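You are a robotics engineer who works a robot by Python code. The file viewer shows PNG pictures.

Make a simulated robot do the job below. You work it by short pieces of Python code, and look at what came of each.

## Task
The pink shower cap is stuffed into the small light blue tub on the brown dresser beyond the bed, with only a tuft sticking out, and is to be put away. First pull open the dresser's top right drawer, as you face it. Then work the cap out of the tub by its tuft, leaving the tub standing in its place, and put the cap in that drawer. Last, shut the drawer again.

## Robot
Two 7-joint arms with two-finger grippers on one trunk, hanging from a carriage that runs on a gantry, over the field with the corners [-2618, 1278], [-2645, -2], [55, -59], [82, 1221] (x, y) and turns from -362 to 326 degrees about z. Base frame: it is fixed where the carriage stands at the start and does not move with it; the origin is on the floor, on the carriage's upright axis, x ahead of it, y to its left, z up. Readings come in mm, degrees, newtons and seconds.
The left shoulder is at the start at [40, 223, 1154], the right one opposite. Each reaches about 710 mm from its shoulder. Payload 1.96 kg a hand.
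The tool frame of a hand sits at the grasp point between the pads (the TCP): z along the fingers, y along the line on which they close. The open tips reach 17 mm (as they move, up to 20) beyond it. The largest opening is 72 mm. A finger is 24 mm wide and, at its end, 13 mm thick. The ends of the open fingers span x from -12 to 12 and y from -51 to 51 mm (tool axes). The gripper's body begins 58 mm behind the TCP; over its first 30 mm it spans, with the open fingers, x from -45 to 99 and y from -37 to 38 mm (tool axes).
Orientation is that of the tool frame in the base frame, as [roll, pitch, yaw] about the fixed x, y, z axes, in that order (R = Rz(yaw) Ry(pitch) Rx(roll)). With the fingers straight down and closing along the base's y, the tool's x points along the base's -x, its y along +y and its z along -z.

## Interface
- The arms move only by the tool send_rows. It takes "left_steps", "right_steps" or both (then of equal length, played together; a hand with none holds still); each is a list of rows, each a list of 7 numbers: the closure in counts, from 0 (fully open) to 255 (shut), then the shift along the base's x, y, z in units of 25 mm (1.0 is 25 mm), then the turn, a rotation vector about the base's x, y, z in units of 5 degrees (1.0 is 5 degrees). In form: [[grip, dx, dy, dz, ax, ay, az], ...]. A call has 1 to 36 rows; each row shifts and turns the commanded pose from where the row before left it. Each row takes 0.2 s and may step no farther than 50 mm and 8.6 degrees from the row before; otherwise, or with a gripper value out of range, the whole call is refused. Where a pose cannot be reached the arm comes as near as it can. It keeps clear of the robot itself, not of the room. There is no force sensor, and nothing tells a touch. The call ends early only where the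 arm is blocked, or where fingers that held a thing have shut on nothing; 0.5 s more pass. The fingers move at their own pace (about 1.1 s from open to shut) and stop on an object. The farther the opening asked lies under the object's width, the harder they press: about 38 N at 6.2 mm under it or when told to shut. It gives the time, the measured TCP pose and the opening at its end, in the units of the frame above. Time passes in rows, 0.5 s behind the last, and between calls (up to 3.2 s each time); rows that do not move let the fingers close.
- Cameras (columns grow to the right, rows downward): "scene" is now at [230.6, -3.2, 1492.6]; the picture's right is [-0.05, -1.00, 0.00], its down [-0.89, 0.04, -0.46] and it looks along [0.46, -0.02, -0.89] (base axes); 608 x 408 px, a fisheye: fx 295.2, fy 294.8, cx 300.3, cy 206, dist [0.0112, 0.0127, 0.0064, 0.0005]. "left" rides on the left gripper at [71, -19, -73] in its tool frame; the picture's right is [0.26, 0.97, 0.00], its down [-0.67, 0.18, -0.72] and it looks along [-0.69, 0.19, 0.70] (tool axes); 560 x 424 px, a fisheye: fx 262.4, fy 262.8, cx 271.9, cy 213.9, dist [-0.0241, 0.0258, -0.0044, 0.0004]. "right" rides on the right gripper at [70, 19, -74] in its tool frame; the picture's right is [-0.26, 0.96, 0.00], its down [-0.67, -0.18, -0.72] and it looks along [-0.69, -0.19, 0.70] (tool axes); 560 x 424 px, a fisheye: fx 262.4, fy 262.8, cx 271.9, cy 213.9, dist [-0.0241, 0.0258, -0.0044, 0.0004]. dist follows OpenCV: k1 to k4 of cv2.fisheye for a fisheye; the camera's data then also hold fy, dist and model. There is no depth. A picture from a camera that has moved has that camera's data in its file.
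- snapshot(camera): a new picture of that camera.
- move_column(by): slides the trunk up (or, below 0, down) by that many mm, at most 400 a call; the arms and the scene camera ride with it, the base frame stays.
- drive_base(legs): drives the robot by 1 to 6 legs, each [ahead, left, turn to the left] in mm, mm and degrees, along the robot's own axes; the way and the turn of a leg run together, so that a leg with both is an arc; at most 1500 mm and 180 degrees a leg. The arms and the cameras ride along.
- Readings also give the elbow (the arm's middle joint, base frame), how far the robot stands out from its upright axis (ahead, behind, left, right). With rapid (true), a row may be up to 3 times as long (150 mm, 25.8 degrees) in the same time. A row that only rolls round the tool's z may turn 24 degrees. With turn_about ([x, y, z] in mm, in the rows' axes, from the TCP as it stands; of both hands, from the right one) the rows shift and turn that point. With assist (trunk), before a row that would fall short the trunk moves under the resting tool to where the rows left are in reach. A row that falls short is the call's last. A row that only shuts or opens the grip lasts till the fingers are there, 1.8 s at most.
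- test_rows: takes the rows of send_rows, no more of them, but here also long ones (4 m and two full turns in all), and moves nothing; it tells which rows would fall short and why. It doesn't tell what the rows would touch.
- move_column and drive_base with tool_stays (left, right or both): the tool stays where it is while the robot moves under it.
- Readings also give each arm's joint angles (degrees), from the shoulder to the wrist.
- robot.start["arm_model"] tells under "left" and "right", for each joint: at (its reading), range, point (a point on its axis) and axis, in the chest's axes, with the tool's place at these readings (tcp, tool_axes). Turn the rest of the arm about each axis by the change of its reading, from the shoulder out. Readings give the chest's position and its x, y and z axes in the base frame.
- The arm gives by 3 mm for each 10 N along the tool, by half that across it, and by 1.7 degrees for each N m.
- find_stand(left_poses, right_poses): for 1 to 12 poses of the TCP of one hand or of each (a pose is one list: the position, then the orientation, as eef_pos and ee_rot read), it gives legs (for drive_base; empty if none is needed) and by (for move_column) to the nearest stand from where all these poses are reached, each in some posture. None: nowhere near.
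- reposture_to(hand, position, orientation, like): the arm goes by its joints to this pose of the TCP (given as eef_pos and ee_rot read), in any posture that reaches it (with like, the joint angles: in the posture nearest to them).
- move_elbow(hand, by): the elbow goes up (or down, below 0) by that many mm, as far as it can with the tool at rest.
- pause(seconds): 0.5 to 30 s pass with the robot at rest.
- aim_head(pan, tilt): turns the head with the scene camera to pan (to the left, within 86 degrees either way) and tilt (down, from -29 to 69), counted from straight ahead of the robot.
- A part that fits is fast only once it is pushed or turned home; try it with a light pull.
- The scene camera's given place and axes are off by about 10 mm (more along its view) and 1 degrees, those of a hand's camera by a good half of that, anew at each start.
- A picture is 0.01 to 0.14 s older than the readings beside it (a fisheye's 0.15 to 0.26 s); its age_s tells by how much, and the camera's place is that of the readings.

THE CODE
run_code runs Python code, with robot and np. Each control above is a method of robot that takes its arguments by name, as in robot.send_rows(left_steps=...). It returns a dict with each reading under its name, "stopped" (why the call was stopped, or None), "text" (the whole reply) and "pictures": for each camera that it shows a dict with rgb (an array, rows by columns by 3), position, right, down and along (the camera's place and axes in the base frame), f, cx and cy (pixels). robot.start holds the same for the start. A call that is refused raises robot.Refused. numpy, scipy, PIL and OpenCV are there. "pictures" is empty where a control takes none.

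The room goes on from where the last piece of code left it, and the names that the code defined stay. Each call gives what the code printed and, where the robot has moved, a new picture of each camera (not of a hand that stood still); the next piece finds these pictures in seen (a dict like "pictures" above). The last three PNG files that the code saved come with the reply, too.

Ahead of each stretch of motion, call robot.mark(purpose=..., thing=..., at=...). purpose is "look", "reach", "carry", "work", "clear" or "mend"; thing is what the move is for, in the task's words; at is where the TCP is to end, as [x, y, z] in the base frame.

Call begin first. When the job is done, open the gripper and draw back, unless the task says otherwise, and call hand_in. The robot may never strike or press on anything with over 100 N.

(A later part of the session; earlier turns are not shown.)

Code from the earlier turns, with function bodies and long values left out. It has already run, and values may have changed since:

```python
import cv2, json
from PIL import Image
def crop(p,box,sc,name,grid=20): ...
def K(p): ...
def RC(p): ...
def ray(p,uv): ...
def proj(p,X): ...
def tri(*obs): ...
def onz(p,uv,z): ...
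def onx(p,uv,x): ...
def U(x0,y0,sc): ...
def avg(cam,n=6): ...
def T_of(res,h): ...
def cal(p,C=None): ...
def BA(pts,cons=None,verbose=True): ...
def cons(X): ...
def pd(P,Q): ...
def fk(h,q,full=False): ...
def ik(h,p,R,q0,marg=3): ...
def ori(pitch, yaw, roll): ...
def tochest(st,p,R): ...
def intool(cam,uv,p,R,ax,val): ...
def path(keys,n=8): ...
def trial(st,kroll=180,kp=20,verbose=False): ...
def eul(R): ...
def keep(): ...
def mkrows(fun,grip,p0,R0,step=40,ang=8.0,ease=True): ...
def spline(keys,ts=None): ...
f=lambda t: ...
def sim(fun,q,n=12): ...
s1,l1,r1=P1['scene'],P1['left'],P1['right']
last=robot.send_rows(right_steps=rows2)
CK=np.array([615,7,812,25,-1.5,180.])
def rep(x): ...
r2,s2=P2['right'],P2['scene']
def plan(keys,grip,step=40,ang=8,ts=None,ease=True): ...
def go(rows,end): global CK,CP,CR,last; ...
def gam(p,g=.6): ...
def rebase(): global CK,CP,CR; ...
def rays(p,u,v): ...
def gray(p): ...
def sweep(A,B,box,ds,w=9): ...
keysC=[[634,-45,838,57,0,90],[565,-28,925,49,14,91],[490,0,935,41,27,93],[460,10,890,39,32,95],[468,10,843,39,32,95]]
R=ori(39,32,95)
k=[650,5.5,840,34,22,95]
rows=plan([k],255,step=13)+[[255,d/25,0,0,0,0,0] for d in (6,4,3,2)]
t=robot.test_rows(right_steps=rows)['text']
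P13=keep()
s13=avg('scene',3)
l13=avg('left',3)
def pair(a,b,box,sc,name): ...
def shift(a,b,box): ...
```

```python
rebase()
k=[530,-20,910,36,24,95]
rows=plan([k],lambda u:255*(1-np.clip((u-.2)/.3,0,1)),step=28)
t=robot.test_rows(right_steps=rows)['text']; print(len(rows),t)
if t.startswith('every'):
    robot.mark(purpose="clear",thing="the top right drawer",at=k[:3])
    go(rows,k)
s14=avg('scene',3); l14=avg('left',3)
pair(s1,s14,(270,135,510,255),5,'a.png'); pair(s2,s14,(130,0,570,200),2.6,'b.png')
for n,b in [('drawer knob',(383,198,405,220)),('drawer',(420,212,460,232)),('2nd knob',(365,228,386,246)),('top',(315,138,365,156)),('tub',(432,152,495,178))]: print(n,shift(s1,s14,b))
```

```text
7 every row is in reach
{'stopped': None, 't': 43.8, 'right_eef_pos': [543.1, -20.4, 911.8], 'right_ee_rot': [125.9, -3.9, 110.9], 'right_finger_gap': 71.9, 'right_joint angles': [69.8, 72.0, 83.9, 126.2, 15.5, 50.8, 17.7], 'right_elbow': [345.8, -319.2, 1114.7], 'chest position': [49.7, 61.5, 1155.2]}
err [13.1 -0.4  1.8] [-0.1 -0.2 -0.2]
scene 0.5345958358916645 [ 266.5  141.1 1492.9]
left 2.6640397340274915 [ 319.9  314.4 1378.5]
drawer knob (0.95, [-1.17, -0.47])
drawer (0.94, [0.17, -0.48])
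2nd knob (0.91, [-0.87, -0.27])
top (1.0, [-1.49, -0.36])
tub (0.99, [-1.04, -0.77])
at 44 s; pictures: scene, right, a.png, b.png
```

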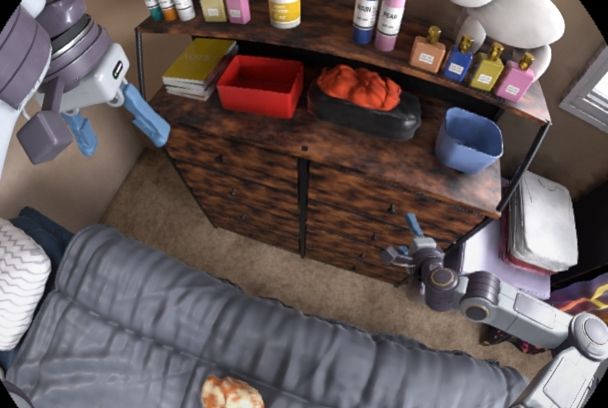

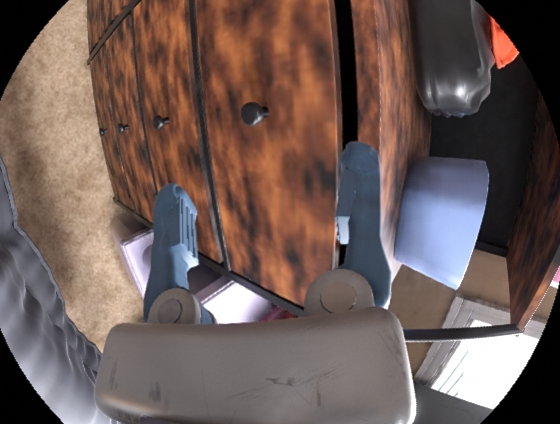

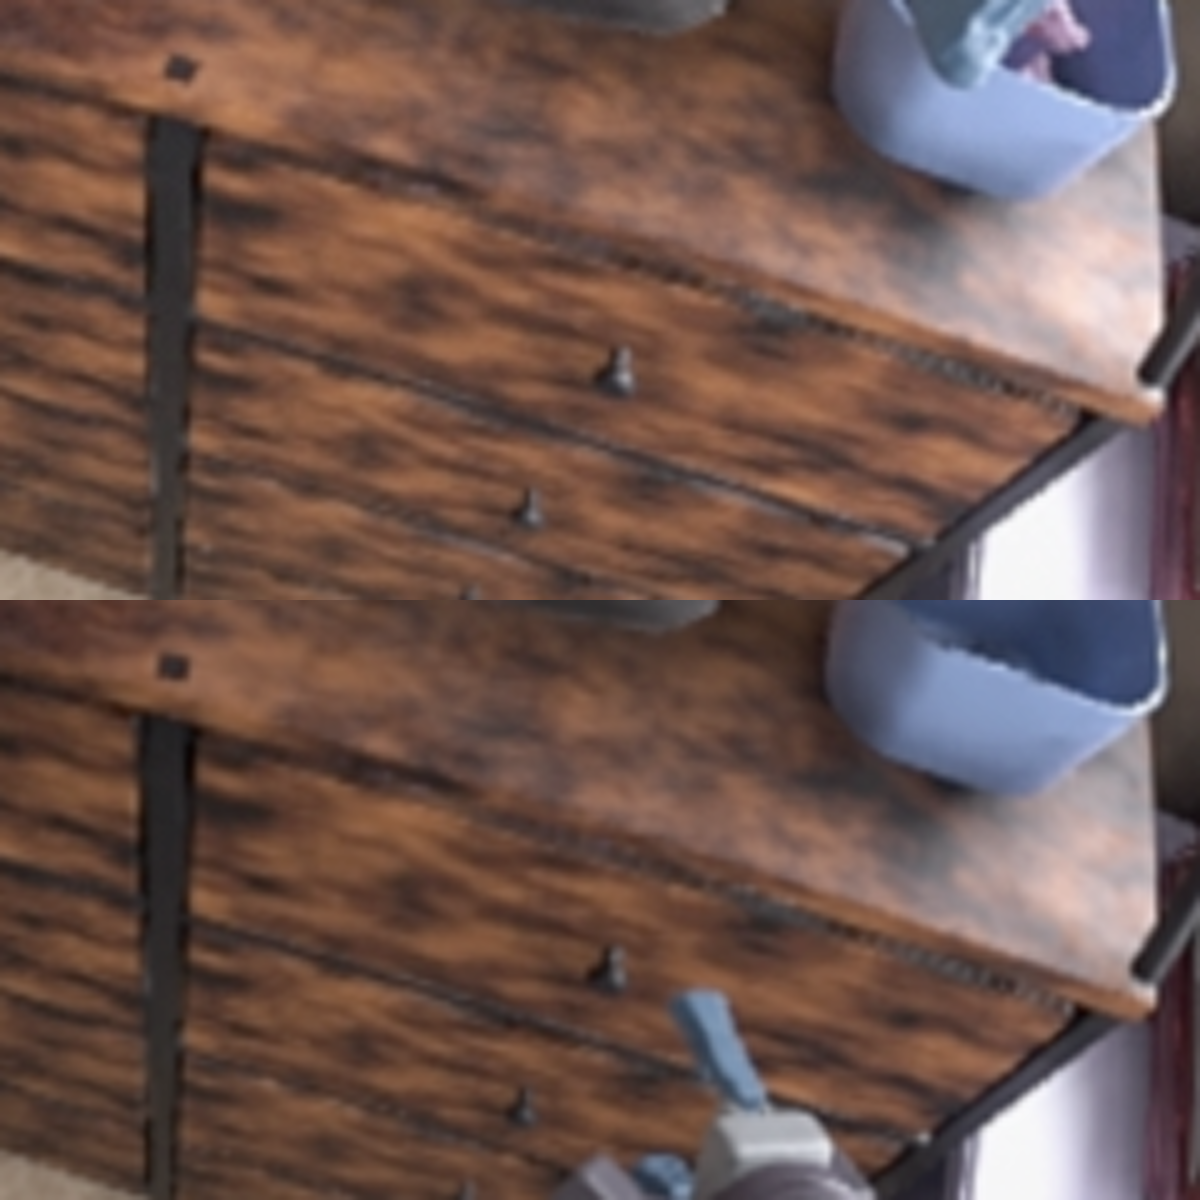

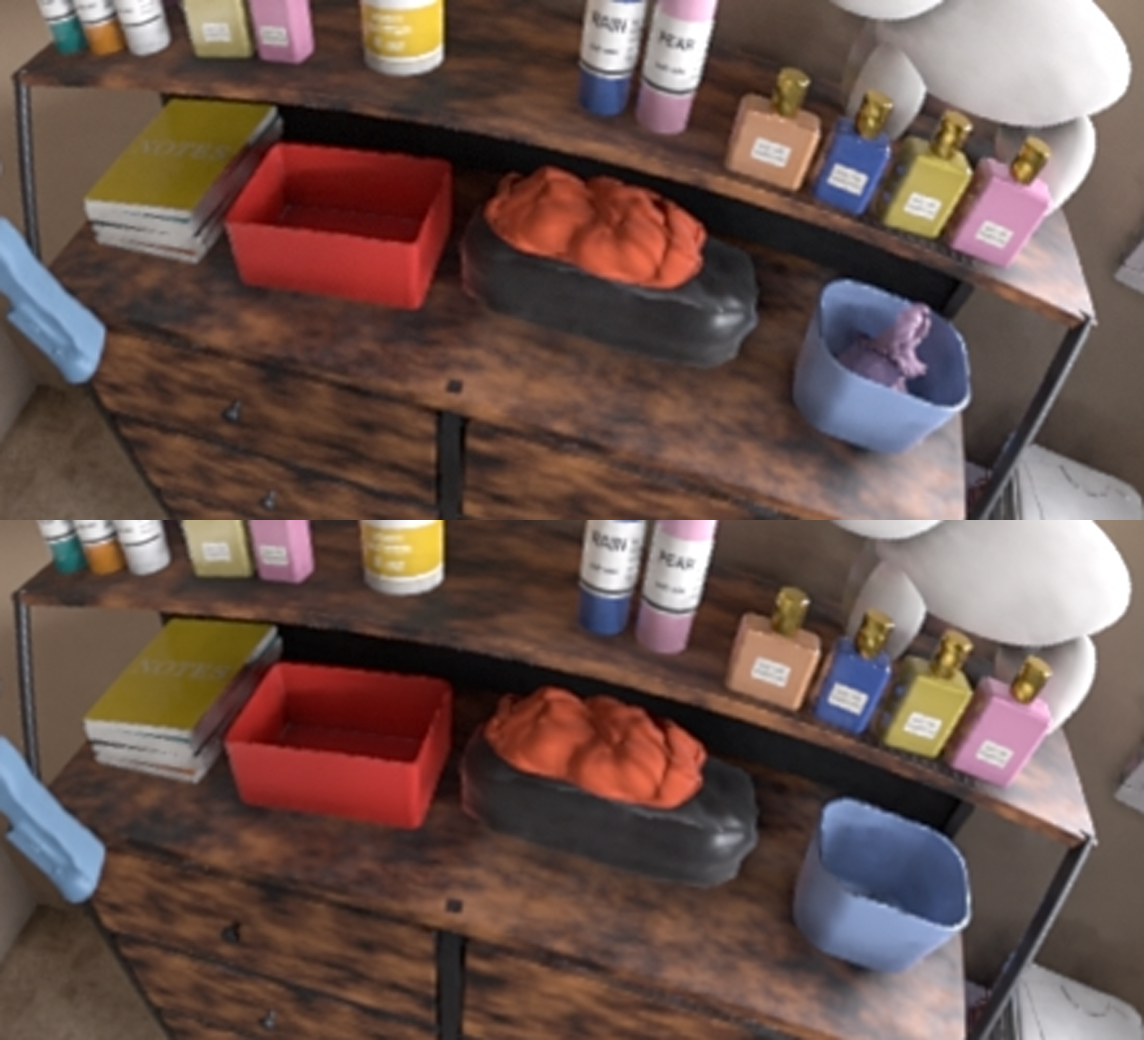

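Request:
hand_in()

```text
Handed in.
```

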